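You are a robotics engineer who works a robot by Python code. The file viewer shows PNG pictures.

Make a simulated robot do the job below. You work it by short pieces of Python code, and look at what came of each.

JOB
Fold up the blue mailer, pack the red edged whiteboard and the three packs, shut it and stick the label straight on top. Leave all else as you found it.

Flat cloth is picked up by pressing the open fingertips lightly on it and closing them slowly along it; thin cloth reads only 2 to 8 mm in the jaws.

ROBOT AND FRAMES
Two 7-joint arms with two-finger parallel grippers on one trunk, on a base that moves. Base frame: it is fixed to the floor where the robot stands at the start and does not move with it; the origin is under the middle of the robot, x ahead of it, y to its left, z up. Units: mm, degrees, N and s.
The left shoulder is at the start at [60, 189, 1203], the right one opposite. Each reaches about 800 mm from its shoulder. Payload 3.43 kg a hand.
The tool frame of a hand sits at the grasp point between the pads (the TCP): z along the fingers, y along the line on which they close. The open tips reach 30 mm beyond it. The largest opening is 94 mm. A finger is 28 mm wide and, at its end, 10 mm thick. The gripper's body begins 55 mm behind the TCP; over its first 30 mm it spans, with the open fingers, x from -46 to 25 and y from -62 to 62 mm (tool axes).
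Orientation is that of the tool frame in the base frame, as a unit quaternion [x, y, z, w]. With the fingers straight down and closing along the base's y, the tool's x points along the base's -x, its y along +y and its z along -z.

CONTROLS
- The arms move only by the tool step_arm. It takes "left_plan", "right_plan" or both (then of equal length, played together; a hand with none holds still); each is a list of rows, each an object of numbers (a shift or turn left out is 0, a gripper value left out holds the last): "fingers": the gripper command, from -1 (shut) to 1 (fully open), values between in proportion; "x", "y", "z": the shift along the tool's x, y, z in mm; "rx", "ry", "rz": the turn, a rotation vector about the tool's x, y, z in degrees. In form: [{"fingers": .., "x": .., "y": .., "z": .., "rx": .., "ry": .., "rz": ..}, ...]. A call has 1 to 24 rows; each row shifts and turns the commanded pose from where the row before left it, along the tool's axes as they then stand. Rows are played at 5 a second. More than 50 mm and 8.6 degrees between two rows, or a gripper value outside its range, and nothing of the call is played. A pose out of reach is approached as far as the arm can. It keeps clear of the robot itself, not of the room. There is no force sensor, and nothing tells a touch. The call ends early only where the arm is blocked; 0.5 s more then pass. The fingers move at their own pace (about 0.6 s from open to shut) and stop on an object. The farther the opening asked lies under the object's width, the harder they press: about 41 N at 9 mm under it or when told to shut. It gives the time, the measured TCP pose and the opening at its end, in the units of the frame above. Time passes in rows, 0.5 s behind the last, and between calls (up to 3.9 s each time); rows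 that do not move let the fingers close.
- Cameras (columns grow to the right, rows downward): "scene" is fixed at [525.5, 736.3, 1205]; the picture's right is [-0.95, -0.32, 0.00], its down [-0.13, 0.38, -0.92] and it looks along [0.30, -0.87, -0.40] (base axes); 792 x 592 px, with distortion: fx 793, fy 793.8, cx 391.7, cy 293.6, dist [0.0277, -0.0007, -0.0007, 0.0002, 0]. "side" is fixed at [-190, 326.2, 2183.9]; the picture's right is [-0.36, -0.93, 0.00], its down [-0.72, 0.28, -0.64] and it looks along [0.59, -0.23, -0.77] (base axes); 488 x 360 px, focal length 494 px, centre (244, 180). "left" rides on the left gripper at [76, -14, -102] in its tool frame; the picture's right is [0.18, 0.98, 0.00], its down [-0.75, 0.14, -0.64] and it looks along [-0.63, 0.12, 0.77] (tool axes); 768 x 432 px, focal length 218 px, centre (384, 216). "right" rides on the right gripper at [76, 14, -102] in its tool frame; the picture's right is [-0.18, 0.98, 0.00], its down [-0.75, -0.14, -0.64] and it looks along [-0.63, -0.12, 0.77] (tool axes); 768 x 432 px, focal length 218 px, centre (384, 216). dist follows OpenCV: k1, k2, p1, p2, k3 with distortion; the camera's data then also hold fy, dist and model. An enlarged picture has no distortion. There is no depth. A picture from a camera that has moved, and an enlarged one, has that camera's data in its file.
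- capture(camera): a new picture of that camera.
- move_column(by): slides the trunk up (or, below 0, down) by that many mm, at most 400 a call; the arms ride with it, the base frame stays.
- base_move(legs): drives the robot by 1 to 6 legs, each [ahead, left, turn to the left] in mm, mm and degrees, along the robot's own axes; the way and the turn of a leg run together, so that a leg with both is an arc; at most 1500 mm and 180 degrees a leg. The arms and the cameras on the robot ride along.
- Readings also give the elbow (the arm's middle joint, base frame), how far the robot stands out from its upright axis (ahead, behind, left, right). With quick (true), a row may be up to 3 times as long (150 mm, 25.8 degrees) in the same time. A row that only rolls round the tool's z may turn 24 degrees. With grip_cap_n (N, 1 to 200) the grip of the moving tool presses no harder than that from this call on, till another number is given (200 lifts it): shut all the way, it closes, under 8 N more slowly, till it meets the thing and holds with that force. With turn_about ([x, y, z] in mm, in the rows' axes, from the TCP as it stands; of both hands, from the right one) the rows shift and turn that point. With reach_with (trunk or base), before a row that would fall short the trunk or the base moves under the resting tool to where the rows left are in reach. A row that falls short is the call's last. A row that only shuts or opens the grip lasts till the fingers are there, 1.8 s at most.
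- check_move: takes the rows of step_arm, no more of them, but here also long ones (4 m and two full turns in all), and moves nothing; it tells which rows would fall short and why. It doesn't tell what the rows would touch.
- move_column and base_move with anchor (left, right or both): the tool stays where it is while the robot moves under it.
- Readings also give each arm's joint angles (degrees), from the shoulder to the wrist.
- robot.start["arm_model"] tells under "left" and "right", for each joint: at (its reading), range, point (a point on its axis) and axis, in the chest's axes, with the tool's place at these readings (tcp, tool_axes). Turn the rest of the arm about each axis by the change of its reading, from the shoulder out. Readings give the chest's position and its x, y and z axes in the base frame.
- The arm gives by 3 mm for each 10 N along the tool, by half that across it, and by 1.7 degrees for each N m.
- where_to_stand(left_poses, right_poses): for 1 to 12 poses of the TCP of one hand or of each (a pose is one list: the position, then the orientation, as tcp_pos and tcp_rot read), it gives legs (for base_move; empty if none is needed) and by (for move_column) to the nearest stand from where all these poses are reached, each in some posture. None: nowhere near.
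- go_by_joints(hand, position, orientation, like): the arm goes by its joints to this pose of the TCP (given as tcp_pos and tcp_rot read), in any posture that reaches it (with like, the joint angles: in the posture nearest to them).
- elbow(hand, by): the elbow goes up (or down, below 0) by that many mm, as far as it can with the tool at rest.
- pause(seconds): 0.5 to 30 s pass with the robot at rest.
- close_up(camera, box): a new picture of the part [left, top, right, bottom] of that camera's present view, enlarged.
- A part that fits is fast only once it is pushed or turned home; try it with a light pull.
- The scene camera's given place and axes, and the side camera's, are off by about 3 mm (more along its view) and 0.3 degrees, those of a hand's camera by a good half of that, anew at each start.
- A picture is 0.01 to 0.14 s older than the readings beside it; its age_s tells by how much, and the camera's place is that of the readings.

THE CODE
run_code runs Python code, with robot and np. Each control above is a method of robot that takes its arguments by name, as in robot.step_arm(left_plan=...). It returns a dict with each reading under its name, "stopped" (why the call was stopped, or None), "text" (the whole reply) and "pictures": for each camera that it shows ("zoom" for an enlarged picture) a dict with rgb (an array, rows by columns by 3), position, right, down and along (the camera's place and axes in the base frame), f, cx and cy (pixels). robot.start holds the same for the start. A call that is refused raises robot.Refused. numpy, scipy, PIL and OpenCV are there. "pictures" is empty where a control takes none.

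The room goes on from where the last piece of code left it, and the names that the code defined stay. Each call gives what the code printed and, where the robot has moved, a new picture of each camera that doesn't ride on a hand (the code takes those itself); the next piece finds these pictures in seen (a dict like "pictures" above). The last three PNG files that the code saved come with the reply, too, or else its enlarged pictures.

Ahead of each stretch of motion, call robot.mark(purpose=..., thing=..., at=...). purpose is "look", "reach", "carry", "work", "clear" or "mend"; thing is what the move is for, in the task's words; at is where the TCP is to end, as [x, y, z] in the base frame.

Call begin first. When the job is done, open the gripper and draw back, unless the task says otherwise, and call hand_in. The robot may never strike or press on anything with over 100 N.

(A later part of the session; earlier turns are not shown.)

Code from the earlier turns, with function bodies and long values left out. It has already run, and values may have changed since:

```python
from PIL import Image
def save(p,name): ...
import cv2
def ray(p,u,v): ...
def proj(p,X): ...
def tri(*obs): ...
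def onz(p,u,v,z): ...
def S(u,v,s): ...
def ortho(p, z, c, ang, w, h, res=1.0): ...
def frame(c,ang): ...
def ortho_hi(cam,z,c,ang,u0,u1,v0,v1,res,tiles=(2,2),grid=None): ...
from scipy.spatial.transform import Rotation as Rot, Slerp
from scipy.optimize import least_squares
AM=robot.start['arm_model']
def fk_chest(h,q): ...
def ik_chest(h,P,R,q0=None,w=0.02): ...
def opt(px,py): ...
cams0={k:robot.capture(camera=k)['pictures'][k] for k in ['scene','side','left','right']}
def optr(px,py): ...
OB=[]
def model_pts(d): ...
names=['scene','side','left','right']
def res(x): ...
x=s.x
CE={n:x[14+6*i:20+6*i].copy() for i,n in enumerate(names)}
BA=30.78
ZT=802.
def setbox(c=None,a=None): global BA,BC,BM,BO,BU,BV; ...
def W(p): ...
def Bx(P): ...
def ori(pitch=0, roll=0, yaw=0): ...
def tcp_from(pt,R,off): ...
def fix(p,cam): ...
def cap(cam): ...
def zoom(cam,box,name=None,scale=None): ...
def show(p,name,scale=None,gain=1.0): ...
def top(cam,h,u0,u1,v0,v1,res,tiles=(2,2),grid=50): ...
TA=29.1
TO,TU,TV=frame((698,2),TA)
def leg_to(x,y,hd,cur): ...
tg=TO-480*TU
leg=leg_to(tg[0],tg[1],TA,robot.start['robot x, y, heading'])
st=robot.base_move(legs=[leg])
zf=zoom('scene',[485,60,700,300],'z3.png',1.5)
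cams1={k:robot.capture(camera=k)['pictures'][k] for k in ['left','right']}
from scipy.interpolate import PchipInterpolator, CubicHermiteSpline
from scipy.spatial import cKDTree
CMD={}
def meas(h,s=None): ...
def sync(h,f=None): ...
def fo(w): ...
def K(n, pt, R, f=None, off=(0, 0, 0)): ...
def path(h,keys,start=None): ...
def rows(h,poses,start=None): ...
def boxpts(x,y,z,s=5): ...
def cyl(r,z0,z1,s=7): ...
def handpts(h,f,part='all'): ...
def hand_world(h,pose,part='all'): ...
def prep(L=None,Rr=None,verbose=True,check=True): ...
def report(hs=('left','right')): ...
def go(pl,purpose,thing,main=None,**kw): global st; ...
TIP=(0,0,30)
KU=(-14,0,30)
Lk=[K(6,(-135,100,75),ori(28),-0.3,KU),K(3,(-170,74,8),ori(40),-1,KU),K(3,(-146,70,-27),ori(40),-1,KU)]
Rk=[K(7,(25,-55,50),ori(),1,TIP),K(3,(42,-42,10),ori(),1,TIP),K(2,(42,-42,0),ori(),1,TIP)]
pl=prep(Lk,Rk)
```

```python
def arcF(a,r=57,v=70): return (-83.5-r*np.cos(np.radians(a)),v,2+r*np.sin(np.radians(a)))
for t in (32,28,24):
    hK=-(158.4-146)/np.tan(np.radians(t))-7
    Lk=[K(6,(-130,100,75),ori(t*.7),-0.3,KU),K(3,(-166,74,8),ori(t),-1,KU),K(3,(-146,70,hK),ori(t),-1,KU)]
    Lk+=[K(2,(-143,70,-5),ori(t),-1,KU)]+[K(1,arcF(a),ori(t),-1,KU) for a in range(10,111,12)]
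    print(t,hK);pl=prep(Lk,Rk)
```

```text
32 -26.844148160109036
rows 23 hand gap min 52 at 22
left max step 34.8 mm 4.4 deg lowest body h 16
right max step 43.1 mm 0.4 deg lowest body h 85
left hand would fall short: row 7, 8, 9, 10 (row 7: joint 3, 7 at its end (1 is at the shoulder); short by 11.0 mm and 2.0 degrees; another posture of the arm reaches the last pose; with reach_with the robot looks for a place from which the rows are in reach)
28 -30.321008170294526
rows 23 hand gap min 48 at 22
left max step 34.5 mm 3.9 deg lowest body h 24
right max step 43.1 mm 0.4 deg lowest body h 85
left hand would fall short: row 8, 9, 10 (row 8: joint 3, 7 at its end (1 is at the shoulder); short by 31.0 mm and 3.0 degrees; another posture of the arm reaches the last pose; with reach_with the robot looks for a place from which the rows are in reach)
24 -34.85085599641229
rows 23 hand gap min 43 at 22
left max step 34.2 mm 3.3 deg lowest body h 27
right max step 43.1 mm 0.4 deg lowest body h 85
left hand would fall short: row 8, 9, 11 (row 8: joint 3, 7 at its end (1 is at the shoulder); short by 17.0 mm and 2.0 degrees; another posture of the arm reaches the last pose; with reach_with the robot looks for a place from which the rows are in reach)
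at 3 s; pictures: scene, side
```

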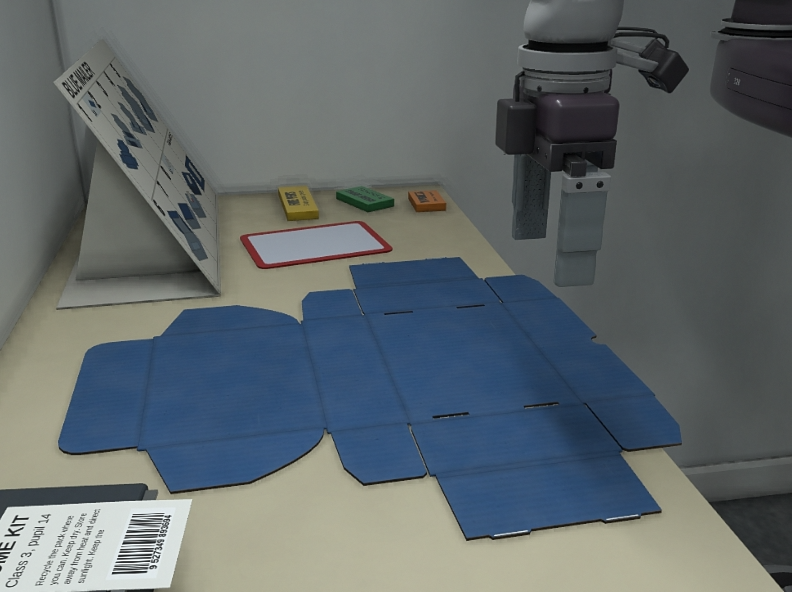

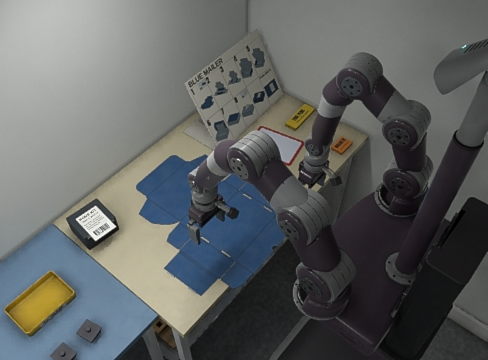

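```python
def chest(s=None):
    s=s or st
    return np.array(s['chest position'],float),np.array(s['chest axes'],float).T
def shoulder(h):
    c,A=chest();return Bx(c+A@np.array(AM[h]['point'][1]))
def radial(h,pt):
    s=shoulder(h);return np.degrees(np.arctan2(pt[1]-s[1],pt[0]-s[0]))
def oaz(tilt,az,spin=0):
    return Rot.from_euler('z',az,degrees=True).as_matrix()@ori(tilt,0,spin)
def simq(h,poses,q=None,pr=True):
    c,A=chest();q=np.array(st[h+'_joint angles'] if q is None else q,float);P0,Ra,_=CMD[h];out=[]
    for p,r,f in poses:
        for s_ in (0.5,1):
            pp=P0+(p-P0)*s_;rr=Rot.from_rotvec(Rot.from_matrix(r@Ra.T).as_rotvec()*s_).as_matrix()@Ra
            q,e=ik_chest(h,A.T@(pp-c),A.T@rr,q)
        P0,Ra=p,r;out.append(q)
        if pr: print(Bx(p).round(0),q.round(0),round(e,1))
    return out
print(shoulder('left'),shoulder('right'))
def KL(n,pt,t,f=-1): return K(n,pt,oaz(t,radial('left',pt)),f,KU)
t=38;vv=80
Lk=[KL(6,(-130,105,75),t*.7,-0.3),KL(3,(-169,85,8),t),KL(3,(-147,vv,-26),t)]
Lk2=[KL(2,(-144,vv,-5),t)]+[KL(1,arcF(a,57,vv),t) for a in range(10,111,12)]
pl=prep(Lk+Lk2,Rk);q=simq('left',pl['left'])
```

```text
[-411.4502132   193.08192056  400.33463   ] [-427.35362139 -184.27253569  400.22132   ]
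rows 23 hand gap min 84 at 22
left max step 34.4 mm 6.0 deg lowest body h -1
right max step 43.1 mm 0.4 deg lowest body h 85
left hand would fall short: row 8, 9 (row 8: the arm would meet the robot's body; short by 32.0 mm and 5.0 degrees; another posture of the arm reaches the last pose; with reach_with the robot looks for a place from which the rows are in reach)
[-33. 152. 187.] [ -4.  27.  23. 103.   0.  24.   2.] 0.0
[-56. 145. 172.] [ -5.  23.  28. 109.   1.  13.  -0.] 0.0
[-82. 137. 155.] [ -7.  15.  43. 109.   9.   2.  -9.] 0.0
[-109.  128.  136.] [-10.  15.  47. 115.  -1. -13.   1.] 0.0
[-135.  120.  116.] [-12.  15.  54. 117.  -0. -28.   0.] 0.0
[-155.  113.   96.] [-15.  17.  61. 116.  -0. -41.   0.] 0.0
[-173.  106.   71.] [-17.  22.  69. 111.  -0. -54.  -0.] 0.0
[-189.  100.   44.] [-20.  29.  76. 103.  -0. -65.  -0.] 0.0
[-196.   97.   23.] [-22.  35.  80.  97.  -0. -69.  -0.] 0.0
[-191.   96.    7.] [-21.  39.  79.  93.  -0. -69.  -0.] 0.0
[-181.   93.   -6.] [-21.  42.  78.  89.  -0. -67.  -0.] 0.0
[-174.   92.  -11.] [-21.  43.  78.  87.  -0. -66.  -0.] 0.0
[-173.   92.   -4.] [-21.  41.  77.  89.  -0. -66.  -0.] 0.0
[-171.   91.   10.] [-20.  38.  77.  92.  -0. -65.  -0.] 0.0
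[-167.   91.   27.] [-20.  34.  76.  96.  -0. -64.  -0.] 0.0
[-164.   91.   38.] [-20.  31.  75.  99.  -0. -63.  -0.] 0.0
[-158.   91.   49.] [-20.  28.  74. 101.  -0. -62.  -0.] 0.0
[-151.   91.   58.] [-19.  26.  72. 103.  -0. -60.  -0.] 0.0
[-141.   90.   65.] [-18.  25.  71. 104.  -0. -58.   0.] 0.0
[-131.   90.   71.] [-18.  24.  69. 104.  -0. -56.   0.] 0.0
[-119.   90.   73.] [-17.  24.  68. 103.  -0. -53.   0.] 0.0
[-107.   90.   74.] [-16.  25.  67. 102.  -0. -51.   0.] 0.0
[-96.  89.  72.] [-16.  26.  65. 100.  -0. -50.   0.] 0.0
at 3 s; pictures: scene, side
```

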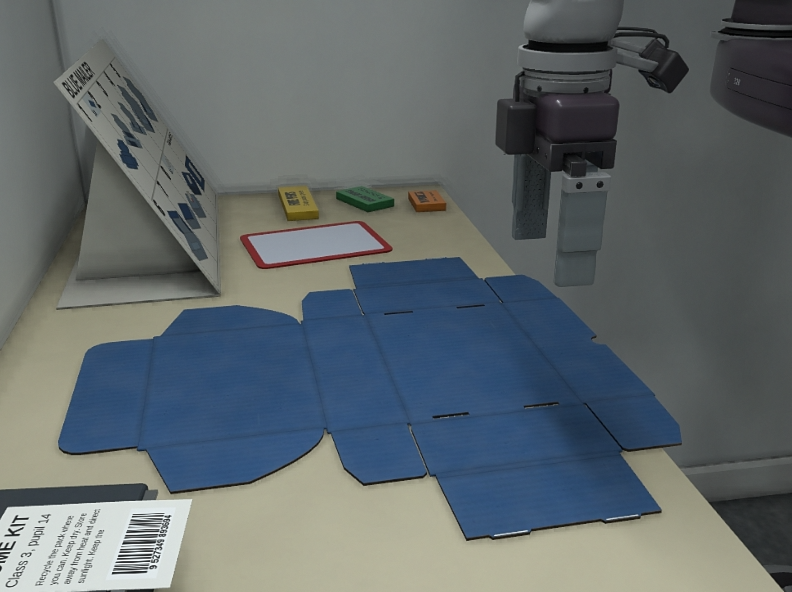

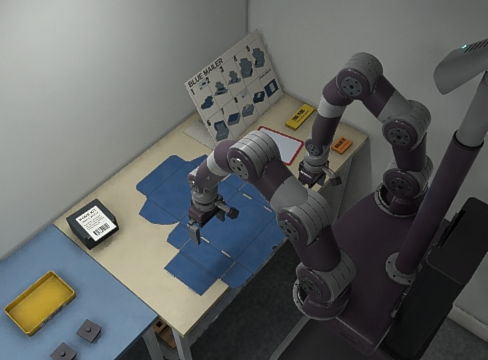

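```python
for t in (32,28):
    vv=75;hK=-(158.4-146)/np.tan(np.radians(t))-8
    Lk=[KL(6,(-135,100,75),t*.55,-0.3),KL(3,(-168,80,8),t*.85),KL(3,(-147,vv,hK),t)]
    Lk2=[KL(2,(-144,vv,-5),t)]+[KL(1,arcF(a,57,vv),t) for a in range(10,111,12)]
    print(t,hK);pl=prep(Lk+Lk2,Rk)
```

```text
32 -27.844148160109036
rows 23 hand gap min 74 at 22
left max step 34.7 mm 4.6 deg lowest body h 15
right max step 43.1 mm 0.4 deg lowest body h 85
left hand would fall short: row 9, 10 (row 9: the arm would meet the robot's body; short by 6.0 mm and 1.0 degrees; another posture of the arm reaches the last pose; with reach_with the robot looks for a place from which the rows are in reach)
28 -31.321008170294526
rows 23 hand gap min 69 at 22
left max step 34.5 mm 4.4 deg lowest body h 23
right max step 43.1 mm 0.4 deg lowest body h 85
every row is in reach
at 3 s; pictures: scene, side
```

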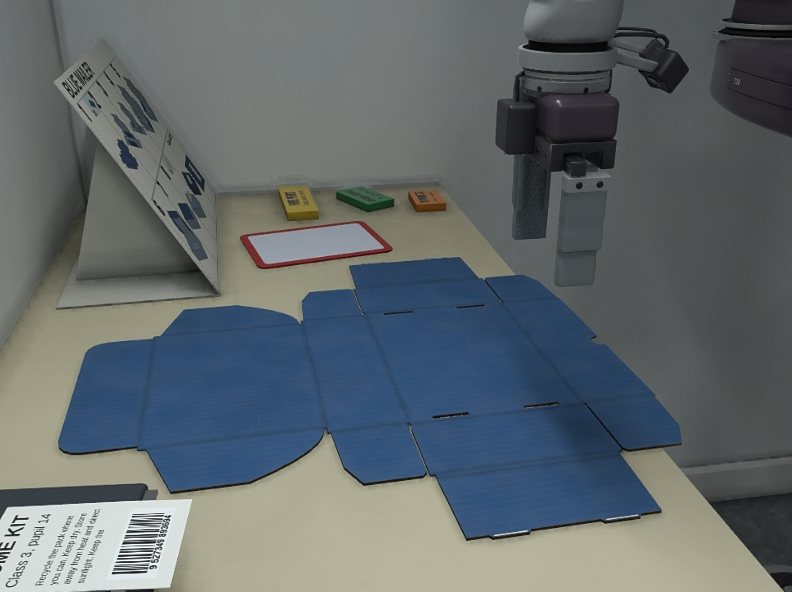

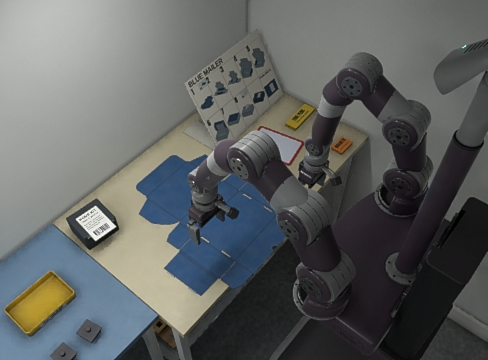

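```python
from matplotlib.path import Path as MPath
```

```text
Traceback (most recent call last):
  File "code19", line 2, in <module>
    from matplotlib.path import Path as MPath
ModuleNotFoundError: No module named 'matplotlib'
at 3 s; pictures: none, as the robot has not moved
```

```python
def rx(a): return Rot.from_euler('x',a,degrees=True).as_matrix()
def ry(a): return Rot.from_euler('y',a,degrees=True).as_matrix()
def rz(a): return Rot.from_euler('z',a,degrees=True).as_matrix()
def sym(p): return p+[(a,-b) for a,b in p[::-1]]
POLY=dict(base=[(-83.7,-120),(-83.7,120),(83.7,120),(83.7,-120)],
 wall=[(0,-117.2),(0,117.2),(74.7,117.2),(74.7,-117.2)],
 ear=[(3,0),(3,75),(6,79),(56.7,79),(69,54),(72.5,0)],
 lid=[(0,-109.5),(0,109.5),(163.5,109.5),(163.5,-109.5)],
 dust=[(2,0),(5,13),(10,23),(18,34),(33,46),(71,65),(133,65),(156,0)],
 tuck=sym([(0,104),(50,104),(60,101),(66,94),(69,83)]),
 outer=[(-85,0),(-85,76),(85,76),(85,0)],spine=[(-81,0),(-81,6.5),(81,6.5),(81,0)],
 inner=[(-80.5,0),(-77.7,72.5),(-60,72.5),(-58,76.5),(-31,76.5),(-29,72.5),(29,72.5),(31,76.5),(58,76.5),(60,72.5),(77.7,72.5),(80.5,0)])
ANG=dict(front=0,back=0,lid=0,tuck=0,**{k+s:0 for k in('fe','be','dust','out','sp','in') for s in 'LR'})
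def panels(**kw):
    A=dict(ANG);A.update(kw);out={};o=np.array([0,0,1.5])
    out['base']=('base',o,np.eye(3))
    Fx=np.diag([-1.,1,1])
    Rf=Fx@ry(-A['front']);of=o+[-83.7,0,0];out['front']=('wall',of,Rf)
    Rb=ry(-A['back']);ob=o+[83.7,0,0];out['back']=('wall',ob,Rb)
    ol=ob+Rb@[74.7,0,0];Rl=Rb@ry(-A['lid']);out['lid']=('lid',ol,Rl)
    out['tuck']=('tuck',ol+Rl@[163.5,0,0],Rl@ry(-A['tuck']))
    for s,g in(('L',1),('R',-1)):
        Fy=np.diag([1.,g,1])
        out['fe'+s]=('ear',of+Rf@[0,g*117.2,0],Rf@Fy@rx(A['fe'+s]))
        out['be'+s]=('ear',ob+Rb@[0,g*117.2,0],Rb@Fy@rx(A['be'+s]))
        out['dust'+s]=('dust',ol+Rl@[0,g*109.5,0],Rl@Fy@rx(A['dust'+s]))
        o1=o+[0,g*120,0];R1=Fy@rx(A['out'+s]);out['out'+s]=('outer',o1,R1)
        o2=o1+R1@[0,76,0];R2=R1@rx(A['sp'+s]);out['sp'+s]=('spine',o2,R2)
        o3=o2+R2@[0,6.5,0];out['in'+s]=('inner',o3,R2@rx(A['in'+s]))
    return out
def fill(poly,s=3):
    p=np.array(poly,'float32');g=np.stack(np.meshgrid(np.arange(p[:,0].min(),p[:,0].max(),s),np.arange(p[:,1].min(),p[:,1].max(),s)),-1).reshape(-1,2)
    g=[q for q in g if cv2.pointPolygonTest(p,(float(q[0]),float(q[1])),False)>0]
    e=[a+(b-a)*t for a,b in zip(p,np.roll(p,-1,0)) for t in np.linspace(0,1,int(np.linalg.norm(b-a)/1.5)+2)]
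    g=np.array(g+e);return np.c_[g,np.zeros(len(g))]
FILL={k:fill(v) for k,v in POLY.items()}
def ppts(name,pn): k,o,R=pn[name];return FILL[k]@R.T+o
def clear(h,poses,angs=None,names=None,part='all',thr=15):
    for i,p in enumerate(poses):
        pn=panels(**(angs[i] if isinstance(angs,list) else angs or {}));H=(hand_world(h,p,part)-BO)@BM;T=cKDTree(H);r={}
        for n in names or pn:
            d=T.query(ppts(n,pn),distance_upper_bound=thr+2)[0].min()-1.5
            if d<thr: r[n]=round(float(d),1)
        if r: print(i,'tip',Bx(p[0]+p[1]@np.array(TIP)).round(0),r)
def overlay(p,name=None,scale=1,gain=1.2,only=None,side=1.5,**kw):
    im=np.clip(np.asarray(p['rgb'])*gain,0,255).astype('uint8');im=cv2.resize(im,None,fx=scale,fy=scale,interpolation=cv2.INTER_CUBIC)
    for n,(k,o,R) in panels(**kw).items():
        if only and n not in only: continue
        P=np.c_[np.array(POLY[k],float),np.full(len(POLY[k]),side)]@R.T+o;X=P@BM.T+BO
        if np.any((X-p['position'])@p['along']<5): continue
        q=(proj(p,X)+.5)*scale-.5;cv2.polylines(im,[np.round(q*16).astype('int32')],True,(255,255,0),1,cv2.LINE_AA,4)
    if name: Image.fromarray(im).save(name)
    return im
def look(cam,pts,m=15):
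    b=cap(cam);q=proj(b,np.array([W(p) for p in pts]));H_,W_=b['rgb'].shape[:2]
    return zoom(cam,[max(0,q[:,0].min()-m),max(0,q[:,1].min()-m),min(W_,q[:,0].max()+m),min(H_,q[:,1].max()+m)])
t=28;vv=75
Lk=[KL(6,(-135,100,75),t*.55,-0.3),KL(3,(-170,80,8),t*.85),KL(3,(-150,vv,-33),t)]
pl=prep(Lk,Rk);clear('left',pl['left'])
```

```text
rows 12 hand gap min 108 at 4
left max step 34.4 mm 4.3 deg lowest body h 21
right max step 43.1 mm 0.4 deg lowest body h 85
every row is in reach
8 tip [-182.   85.    2.] {'front': 8.3}
9 tip [-177.   84.  -15.] {'front': 5.0}
10 tip [-168.   82.  -30.] {'front': 1.2}
11 tip [-161.   80.  -40.] {'front': 1.2}
at 3 s; pictures: scene, side
```

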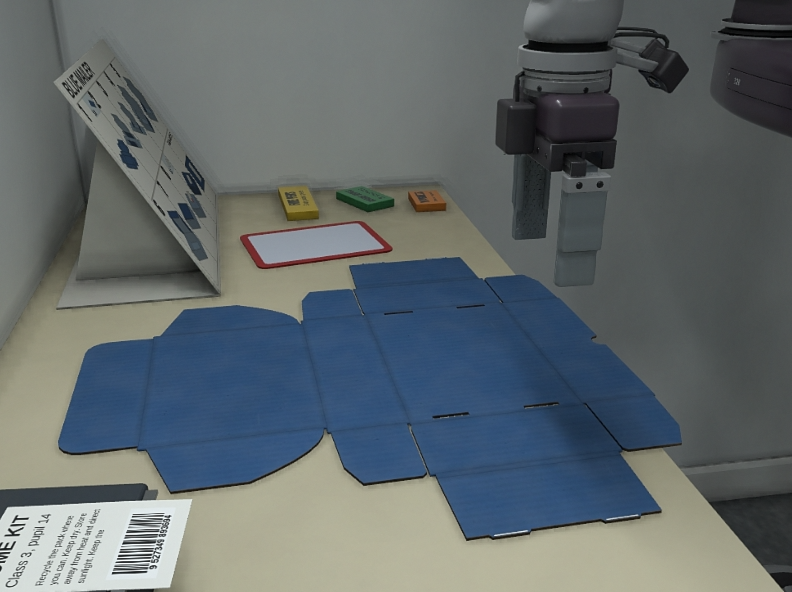

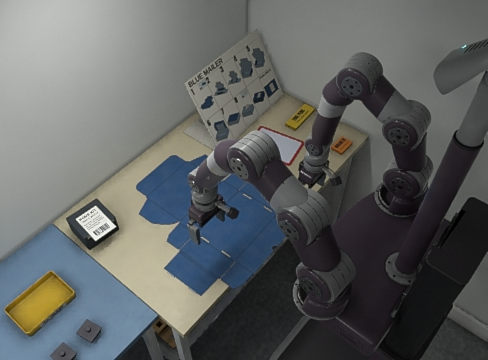

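```python
Lk=[KL(6,(-138,100,75),t*.55,-0.3),KL(3,(-173,80,8),t*.8),KL(3,(-155,vv,-34),t)]
pl=prep(Lk,Rk);clear('left',pl['left'])
c=robot.check_move(**{h+'_plan':rows(h,pl[h]) for h in pl})
if 'every row' in c['text']:
    go(pl,'reach','blue mailer (front wall, base)')
    print(st['text'])
    show(cap('left'),'z1.png');show(cap('right'),'z2.png')
    overlay(look('scene',[(-180,130,-40),(90,130,0),(-180,-130,60),(90,-130,60)]),'z3.png')
```

```text
rows 12 hand gap min 109 at 4
left max step 34.9 mm 4.4 deg lowest body h 20
right max step 43.1 mm 0.4 deg lowest body h 85
every row is in reach
8 tip [-185.   86.    3.] {'front': 10.7}
9 tip [-180.   84.  -15.] {'front': 8.1}
10 tip [-172.   82.  -31.] {'front': 4.6}
11 tip [-166.   80.  -41.] {'front': 4.5}
left box [-180.2   83.6  -13.3] meas-cmd [-1.2 -2.5  0.8] [-0.  -0.2 -0.1] grip 0.2 q [-24.  46.  64.  98.   1. -56.   1.]
right box [ 42.5 -41.5  30.9] meas-cmd [0.5 0.5 0.9] [ 0.1 -0.1 -0.3] grip 94.0 q [-19.  69.  13.  64.   0.  33.  17.]
time_s: 6.3
left_tcp_pos: [499.7, -20.2, 788.7]
left_tcp_rot: [-0.05, 0.969, 0.013, 0.243]
left_grip_width: 0.2
left_joint angles: [-23.9, 45.8, 64.1, 97.5, 0.9, -55.6, 0.7]
left_elbow: [496.5, -23.3, 1224.6]
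right_tcp_pos: [755.1, -13.7, 832.9]
right_tcp_rot: [-0.263, 0.965, 0.001, 0.001]
right_grip_width: 94.0
right_joint angles: [-19.3, 69.1, 13.4, 64.1, 0.0, 33.2, 17.2]
right_elbow: [632.5, -147.1, 1248.9]
left joints allow a turn about the tool's z of: [170.0, -170.0]
right joints allow a turn about the tool's z of: [150.0, -190.0]
trunk travel left (down, up): [-775.0, 215.0]
robot x, y, heading: [282.9, -240.5, 28.3]
stands out: [574.0, 265.0, 276.0, 272.0]
chest position: [283.7, -238.3, 1202.9]
chest axes: [[0.8799, 0.4751, -0.0014], [-0.4751, 0.8799, -0.0004], [0.0011, 0.001, 1.0]]
at 6 s; pictures: scene, side, z1.png, z2.png, z3.png
```

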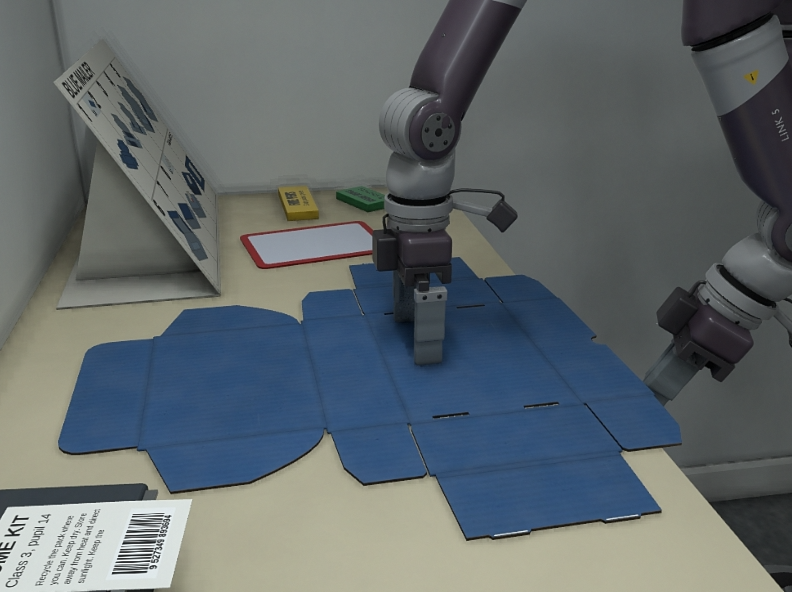

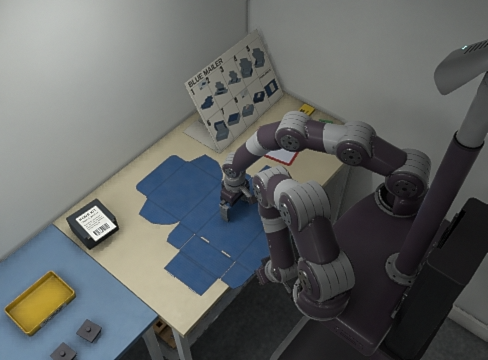

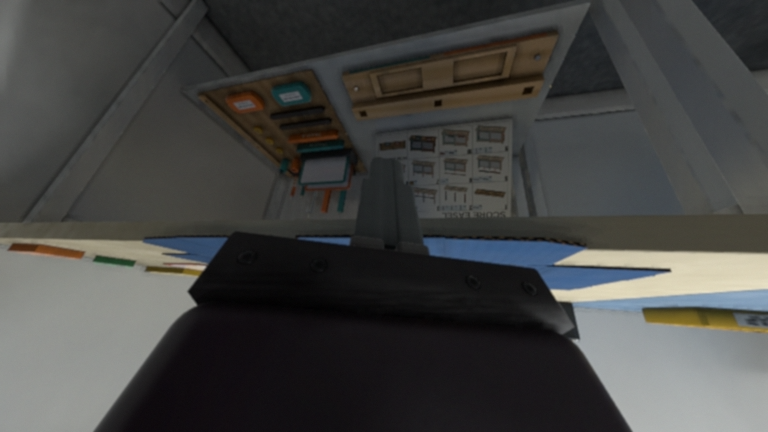

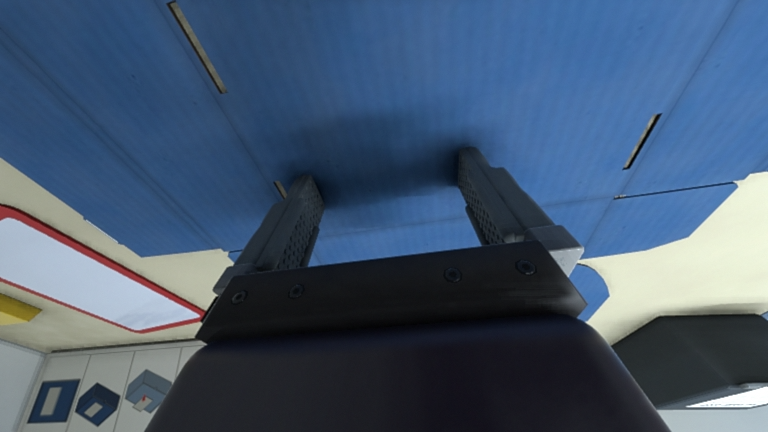

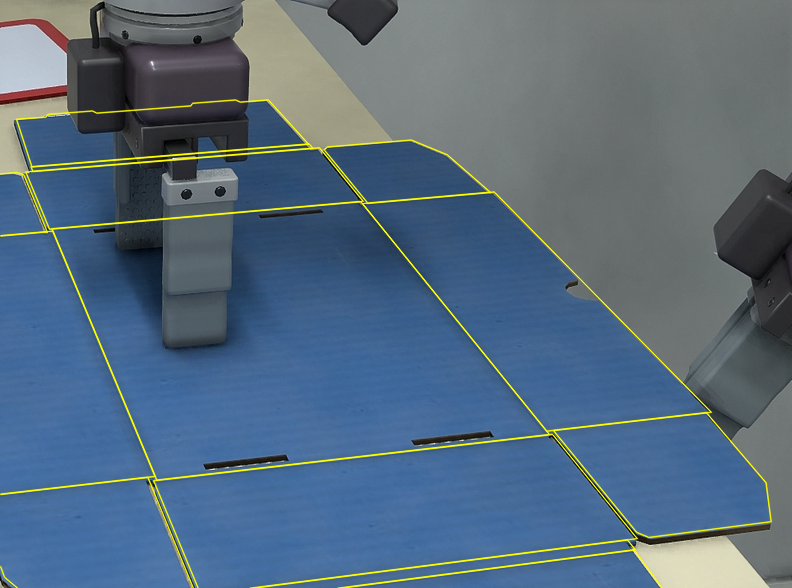

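```python
show(top('right',3,-100,120,-220,220,0.4,(2,3)),'z1.png',gain=1.2)
z=look('scene',[(20,20,0),(65,20,0),(42,20,30)],8);show(z,'z2.png',gain=1.3)
P,R=meas('right')
print([proj(z,P+R@np.array([x,57,30])).round(0) for x in(-14,14)])
```

```text
[array([208., 439.]), array([559., 405.])]
at 6 s; pictures: z1.png, z2.png
```

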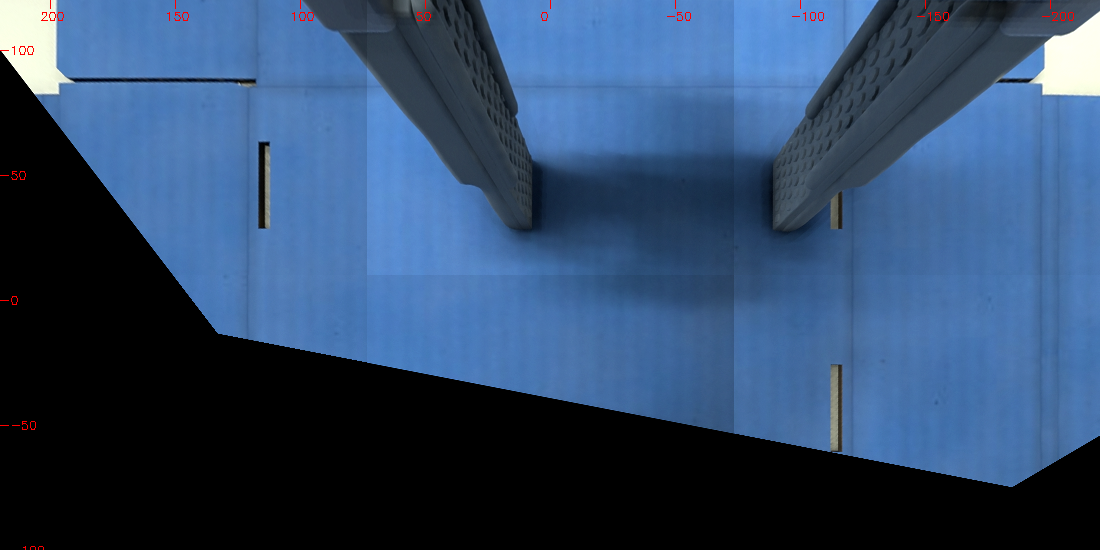

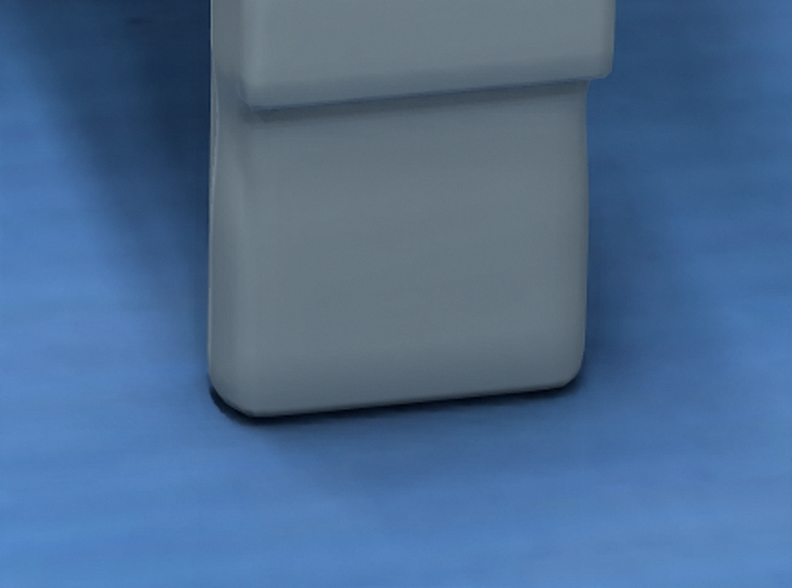

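```python
def resync(h,a=0.7,b=0.5):
    P,R=meas(h);Pc,Rc,f=CMD[h]
    CMD[h]=(Pc+a*(P-Pc),Rot.from_rotvec(b*Rot.from_matrix(R@Rc.T).as_rotvec()).as_matrix()@Rc,f)
resync('left')
Lk=[KL(2,(-146,vv,-20),t),KL(2,(-144,vv,0),t)]+[KL(1,arcF(a,58,vv),t) for a in (14,27,40,53,66,78,89,98,105,108)]
Lk+=[KL(1,arcF(108,58,vv),t),KL(2,arcF(92,60,vv),t),KL(3,(-125,vv+8,55),t)]
Rk=[K(2,(42,-42,-2.5),ori(),1,TIP)]
pl=prep(Lk,Rk)
go(pl,'work','blue mailer (front wall)')
z=look('scene',[(-160,200,0),(-40,200,90),(-160,-200,60),(-40,-200,90)]);overlay(z,'z3.png',1.5,only=['front','base','feL','feR'],front=80)
show(cap('right'),'z2.png')
```

```text
rows 20 hand gap min 67 at 13
left max step 18.1 mm 0.7 deg lowest body h 26
right max step 1.3 mm 0.0 deg lowest body h 82
every row is in reach
left box [-149.1   93.5   74.7] meas-cmd [ 0.6  1.  -0.2] [-0.1 -0.2  0.3] grip 0.2 q [-19.  27.  58. 114.   0. -46.   0.]
right box [ 43.2 -42.6  30.4] meas-cmd [ 1.2 -0.6  2.9] [-0.1 -0.3 -0.3] grip 93.9 q [-19.  69.  13.  64.  -0.  33.  17.]
at 11 s; pictures: scene, side, z3.png, z2.png
```

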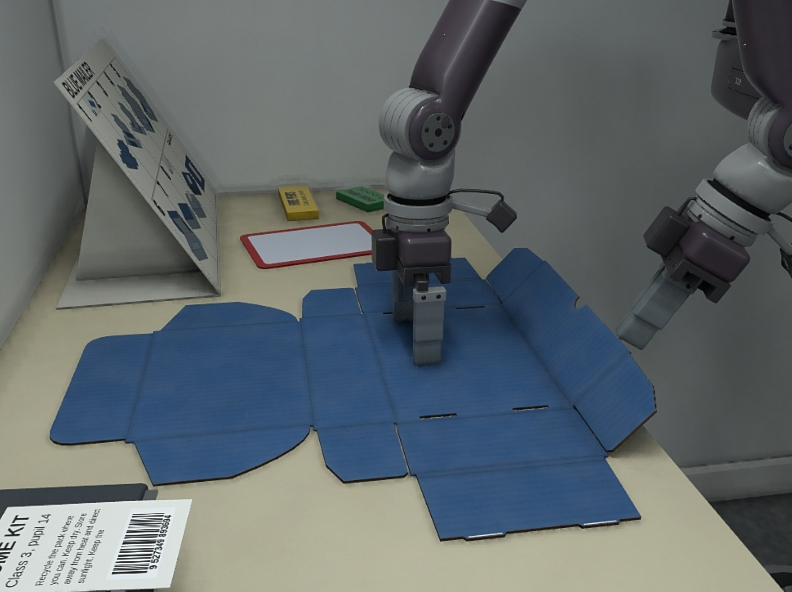

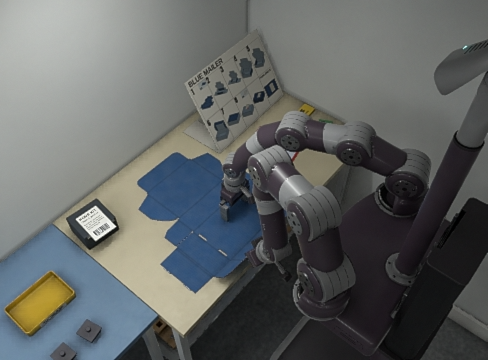

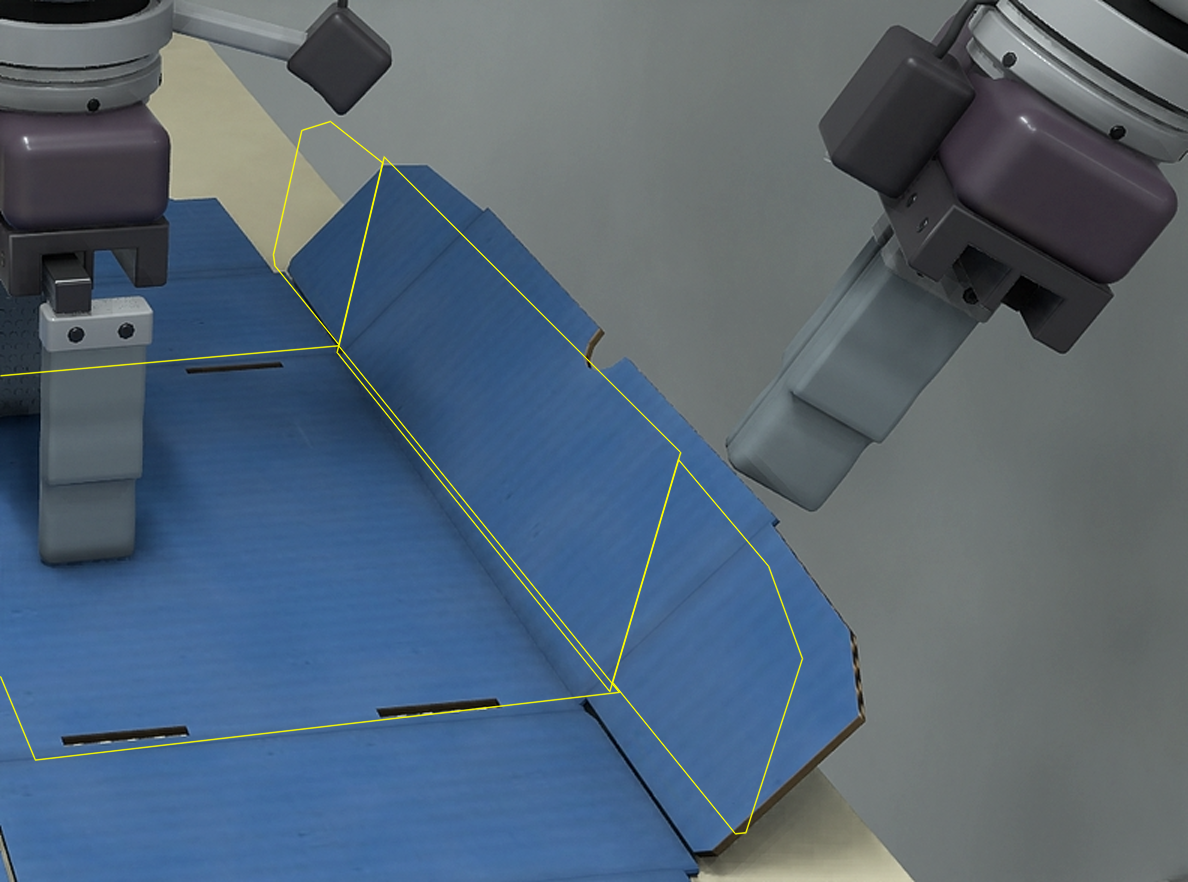

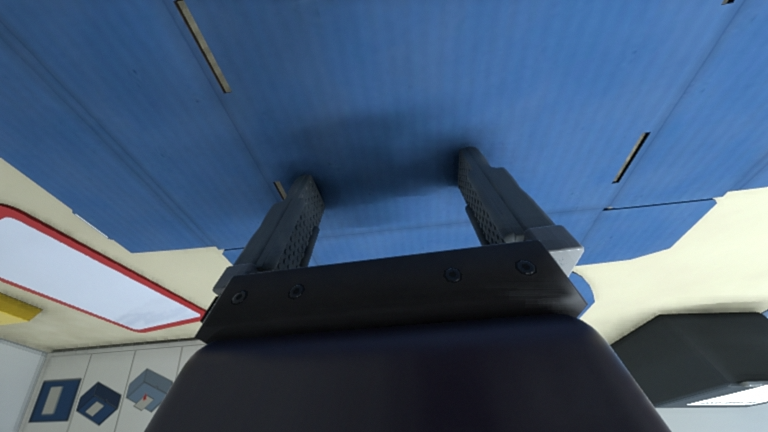

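```python
# extra observations from the second stand (top views made with corrected cameras at h=3, old frame)
CEold={k:v.copy() for k,v in CE.items()}
Oo,Uo,Vo=frame((698,2),30.78)
ob1={'left':dict(ILF=(52,89),ILN=(52,400),IRF=(1152,90)),'right':dict(ILF=(54,87),IRN=(1151,398),FEL=(211,521),FER=(995,522),FL=(369,558),FR=(838,558))}
OB2=[(cams0[c],c,k,dc,L) for c,k,dc,L in OB]
for c,d in ob1.items():
    pf=fix(cams1[c],c)
    for k,(px,py) in d.items():
        X=Oo+np.array([0,0,805])+(120-py*.5)*Uo+(300-px*.5)*Vo
        D=X-pf['position'];dc=np.array([pf['right'],pf['down'],pf['along']])@D
        OB2.append((cams1[c],c,k,dc/np.linalg.norm(dc),np.linalg.norm(D)))
# left fingertip corners seen by the scene camera at the second stand (picture zf, 1.5x)
P1=np.array([601.8,126.3,999.1]);R1=Rot.from_quat([-0.245,0.969,0,-0.002]).as_matrix()
extra=[]
for off,(px,py) in (((-14,-47,30),(309,660)),((14,-47,30),(425,654))):
    u,v=S(px,py,1.5);dc=np.array([(u-zf['cx'])/zf['f'],(v-zf['cy'])/zf['f'],1]);extra.append((P1+R1@np.array(off),dc/np.linalg.norm(dc)))
def res2(x):
    cx,cy,z,an=x[:4];mp=model_pts(x[4:14]);O,U,V=frame((cx,cy),an);r=[]
    E={n:x[14+6*i:20+6*i] for i,n in enumerate(names)}
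    def one(p,c,X,dc,L,sg):
        M=np.array([p['right'],p['down'],p['along']]);e=E[c]
        D=Rot.from_rotvec(np.radians(e[3:])).inv().apply(M@(X-p['position'])-e[:3])
        return list((D/np.linalg.norm(D)-dc)*L/sg)
    for p,c,k,dc,L in OB2: r+=one(p,c,O+np.array([0,0,z])+mp[k][0]*U+mp[k][1]*V,dc,L,0.4 if c in('scene','side') else 0.7)
    for X,dc in extra: r+=one(cams0['scene'],'scene',X,dc,680,1.0)
    for n in names:
        s=1 if n in('scene','side') else .55
        r+=list(E[n][:3]/(s*np.array([2,2,3.5])))+list(E[n][3:]/(s*.25))
    r.append((z-802.7)/0.4)
    return np.array(r)
s=least_squares(res2,x);x2=s.x;print(x2[:14].round(2),s.cost)
for i,n in enumerate(names): print(n,x2[14+6*i:20+6*i].round(2))
print(res2(x2)[-31:-25].round(1))
CE={n:x2[14+6*i:20+6*i].copy() for i,n in enumerate(names)}
ZT=799.8;setbox(x2[:2],x2[3])
show(top('scene',3,-180,420,-300,300,0.5,(4,3)),'z1.png',gain=1.4)
```

```text
[7.0017e+02 1.5000e-01 8.0272e+02 3.0730e+01 2.7528e+02 7.7690e+01
 2.9224e+02 1.7492e+02 1.4033e+02 1.9636e+02 1.5839e+02 1.1749e+02
 3.2283e+02 1.0963e+02] 28.038321337176072
scene [ 1.01  0.52  7.87 -0.19 -0.17  0.  ]
side [-0.01 -0.16 -2.18 -0.11  0.16  0.14]
left [-0.35  0.66  3.63 -0.02 -0.1   0.14]
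right [-0.76  0.13  3.88  0.08 -0.27 -0.09]
[-0.2  0.8  0.1 -0.2  0.5  0.1]
at 11 s; pictures: z1.png
```

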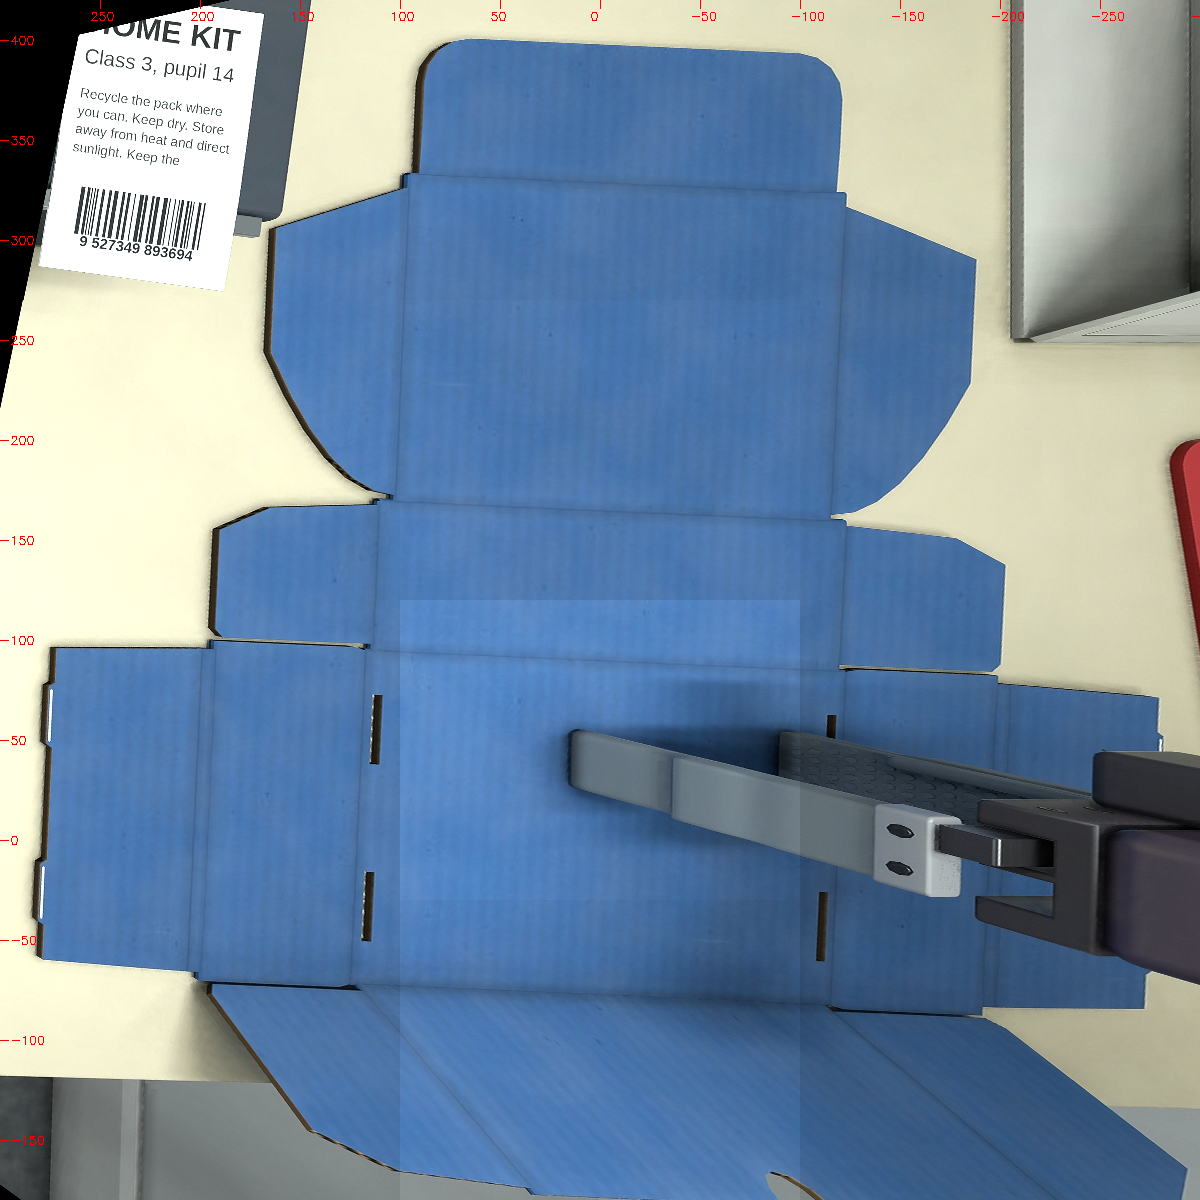

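```python
setbox(W((6.0,-0.1,0))[:2],BA-2.6)
def fitang(obs,free,pose=False,**kw):
    # obs: (picture,(px,py),panel,(a,b,side))
    def f(x):
        A=dict(kw);A.update(dict(zip(free,x)));pn=panels(**A);r=[]
        d=x[len(free):] if pose else np.zeros(3)
        for p,px,n,l in obs:
            k,o,R=pn[n];X=W(rz(d[2])@(o+R@np.array(l,float))+[d[0],d[1],0])
            r+=list((proj(p,X)-np.array(px))*np.linalg.norm(X-p['position'])/p['f'])
        return np.array(r)
    A=dict(ANG);A.update(kw)
    s=least_squares(f,np.r_[[A[k] for k in free],np.zeros(3 if pose else 0)])
    print(dict(zip(list(free)+['du','dv','dyaw'],s.x.round(1))),'res mm',s.fun.round(1));return s.x
x_=fitang([(z,S(773,519,1.5),'front',(74.7,117.2,1.5)),(z,S(485,208,1.5),'front',(74.7,-117.2,1.5)),(z,S(859,716,1.5),'feL',(56.7,79,1.5)),(z,S(386,165,1.5),'feR',(56.7,79,1.5))],['front','feL','feR'],front=45)
ANG['front']=x_[0]
overlay(z,'z3.png',1.5)
print(Bx(W((0,0,0))), Bx(CMD['right'][0]), Bx(CMD['left'][0]))
```

```text
{'front': np.float64(45.3), 'feL': np.float64(-1.2), 'feR': np.float64(-0.2)} res mm [-1.6  0.8 -0.4  1.4 -1.8  1.9 -2.   2.1]
[0. 0. 0.] [ 35.41103302 -38.80690069  29.7       ] [-162.28205363   86.67697933   77.11582591]
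at 11 s; pictures: z3.png
```

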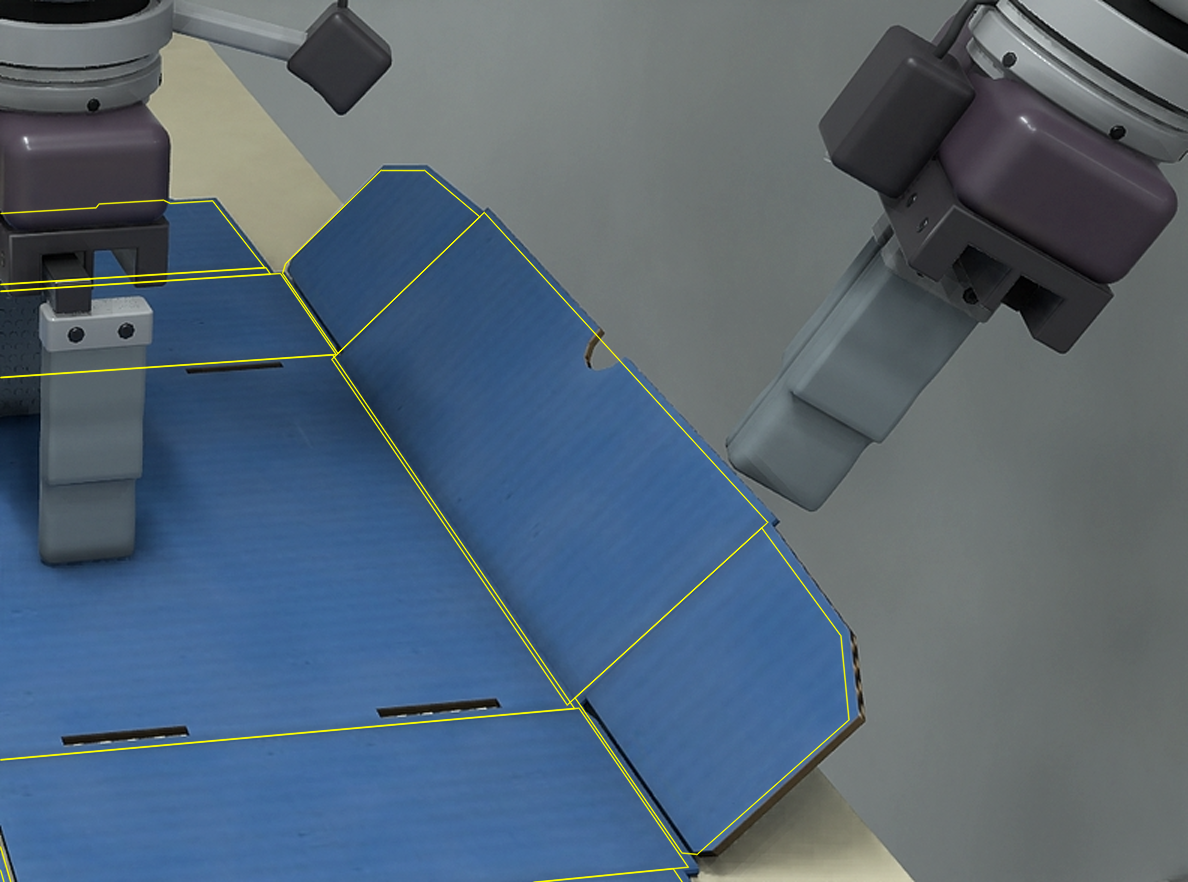

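```python
P,R=meas('left');print(Bx(P+R@np.array(KU)),Bx(P+R@np.array([-14,10,30])),Bx(P+R@np.array([-14,-10,30])),Bx(P+R@np.array([14,0,30])))
z1=look('scene',[(-170,80,30),(-110,80,80)],6);show(z1,'z1.png',gain=1.3)
z2=look('left',[(-150,120,40),(-120,40,70),(-150,40,30),(-120,120,70)],10);show(z2,'z2.png',gain=1.3)
z3=look('side',[(-170,140,30),(-110,20,80)],10);show(z3,'z3.png',gain=1.3)
```

```text
[-136.52547439   79.44021714   57.09335894] [-133.4208274    88.94606337   57.08597799] [-139.63012139   69.93437091   57.1007399 ] [-159.97766799   87.08951055   43.84636208]
at 11 s; pictures: z1.png, z2.png, z3.png
```

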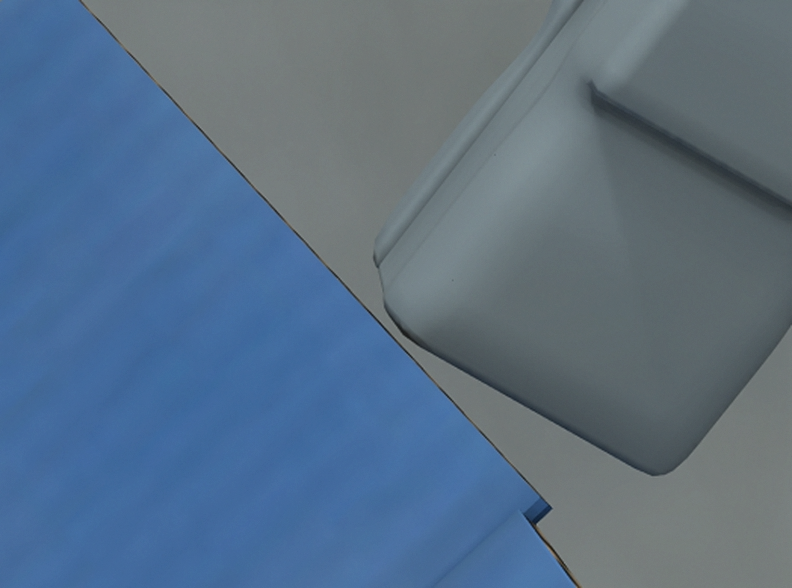

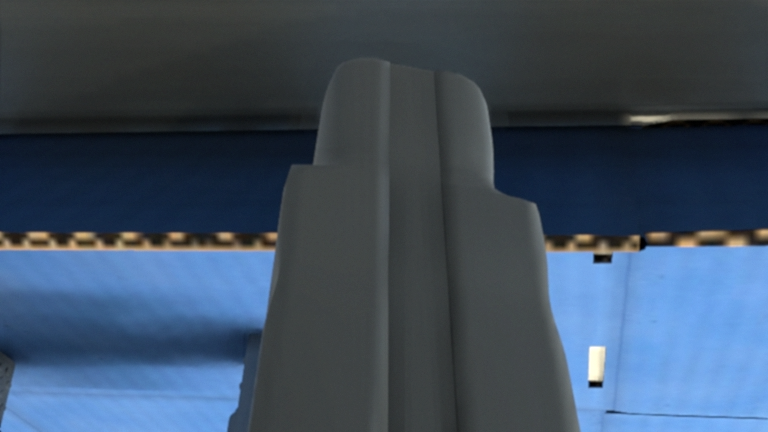

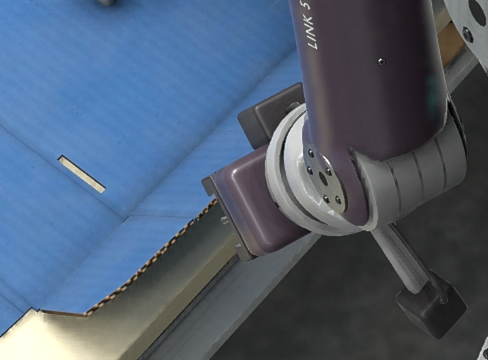

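```python
Lk=[KL(2,(-156,74,51),t),KL(2,(-162,70,30),t)]
pl=prep(Lk)
go(pl,'reach','blue mailer (front wall)')
z=look('scene',[(-160,200,0),(-40,200,90),(-160,-200,60),(-40,-200,90)]);overlay(z,'z3.png',1.5,only=['front','base','feL','feR'])
```

```text
rows 4 hand gap min 119 at 0
left max step 11.5 mm 1.1 deg lowest body h 84
every row is in reach
left box [-187.3   80.2   51.2] meas-cmd [-0.7  0.5  1.3] [-0.1 -0.1  0.1] grip 0.2 q [-22.  32.  62. 110.   0. -52.   0.]
right box [ 36.6 -39.4  32.6] meas-cmd [ 1.1 -0.6  2.9] [-0.1 -0.3 -0.3] grip 93.9 q [-19.  69.  13.  64.  -0.  33.  17.]
at 12 s; pictures: scene, side, z3.png
```

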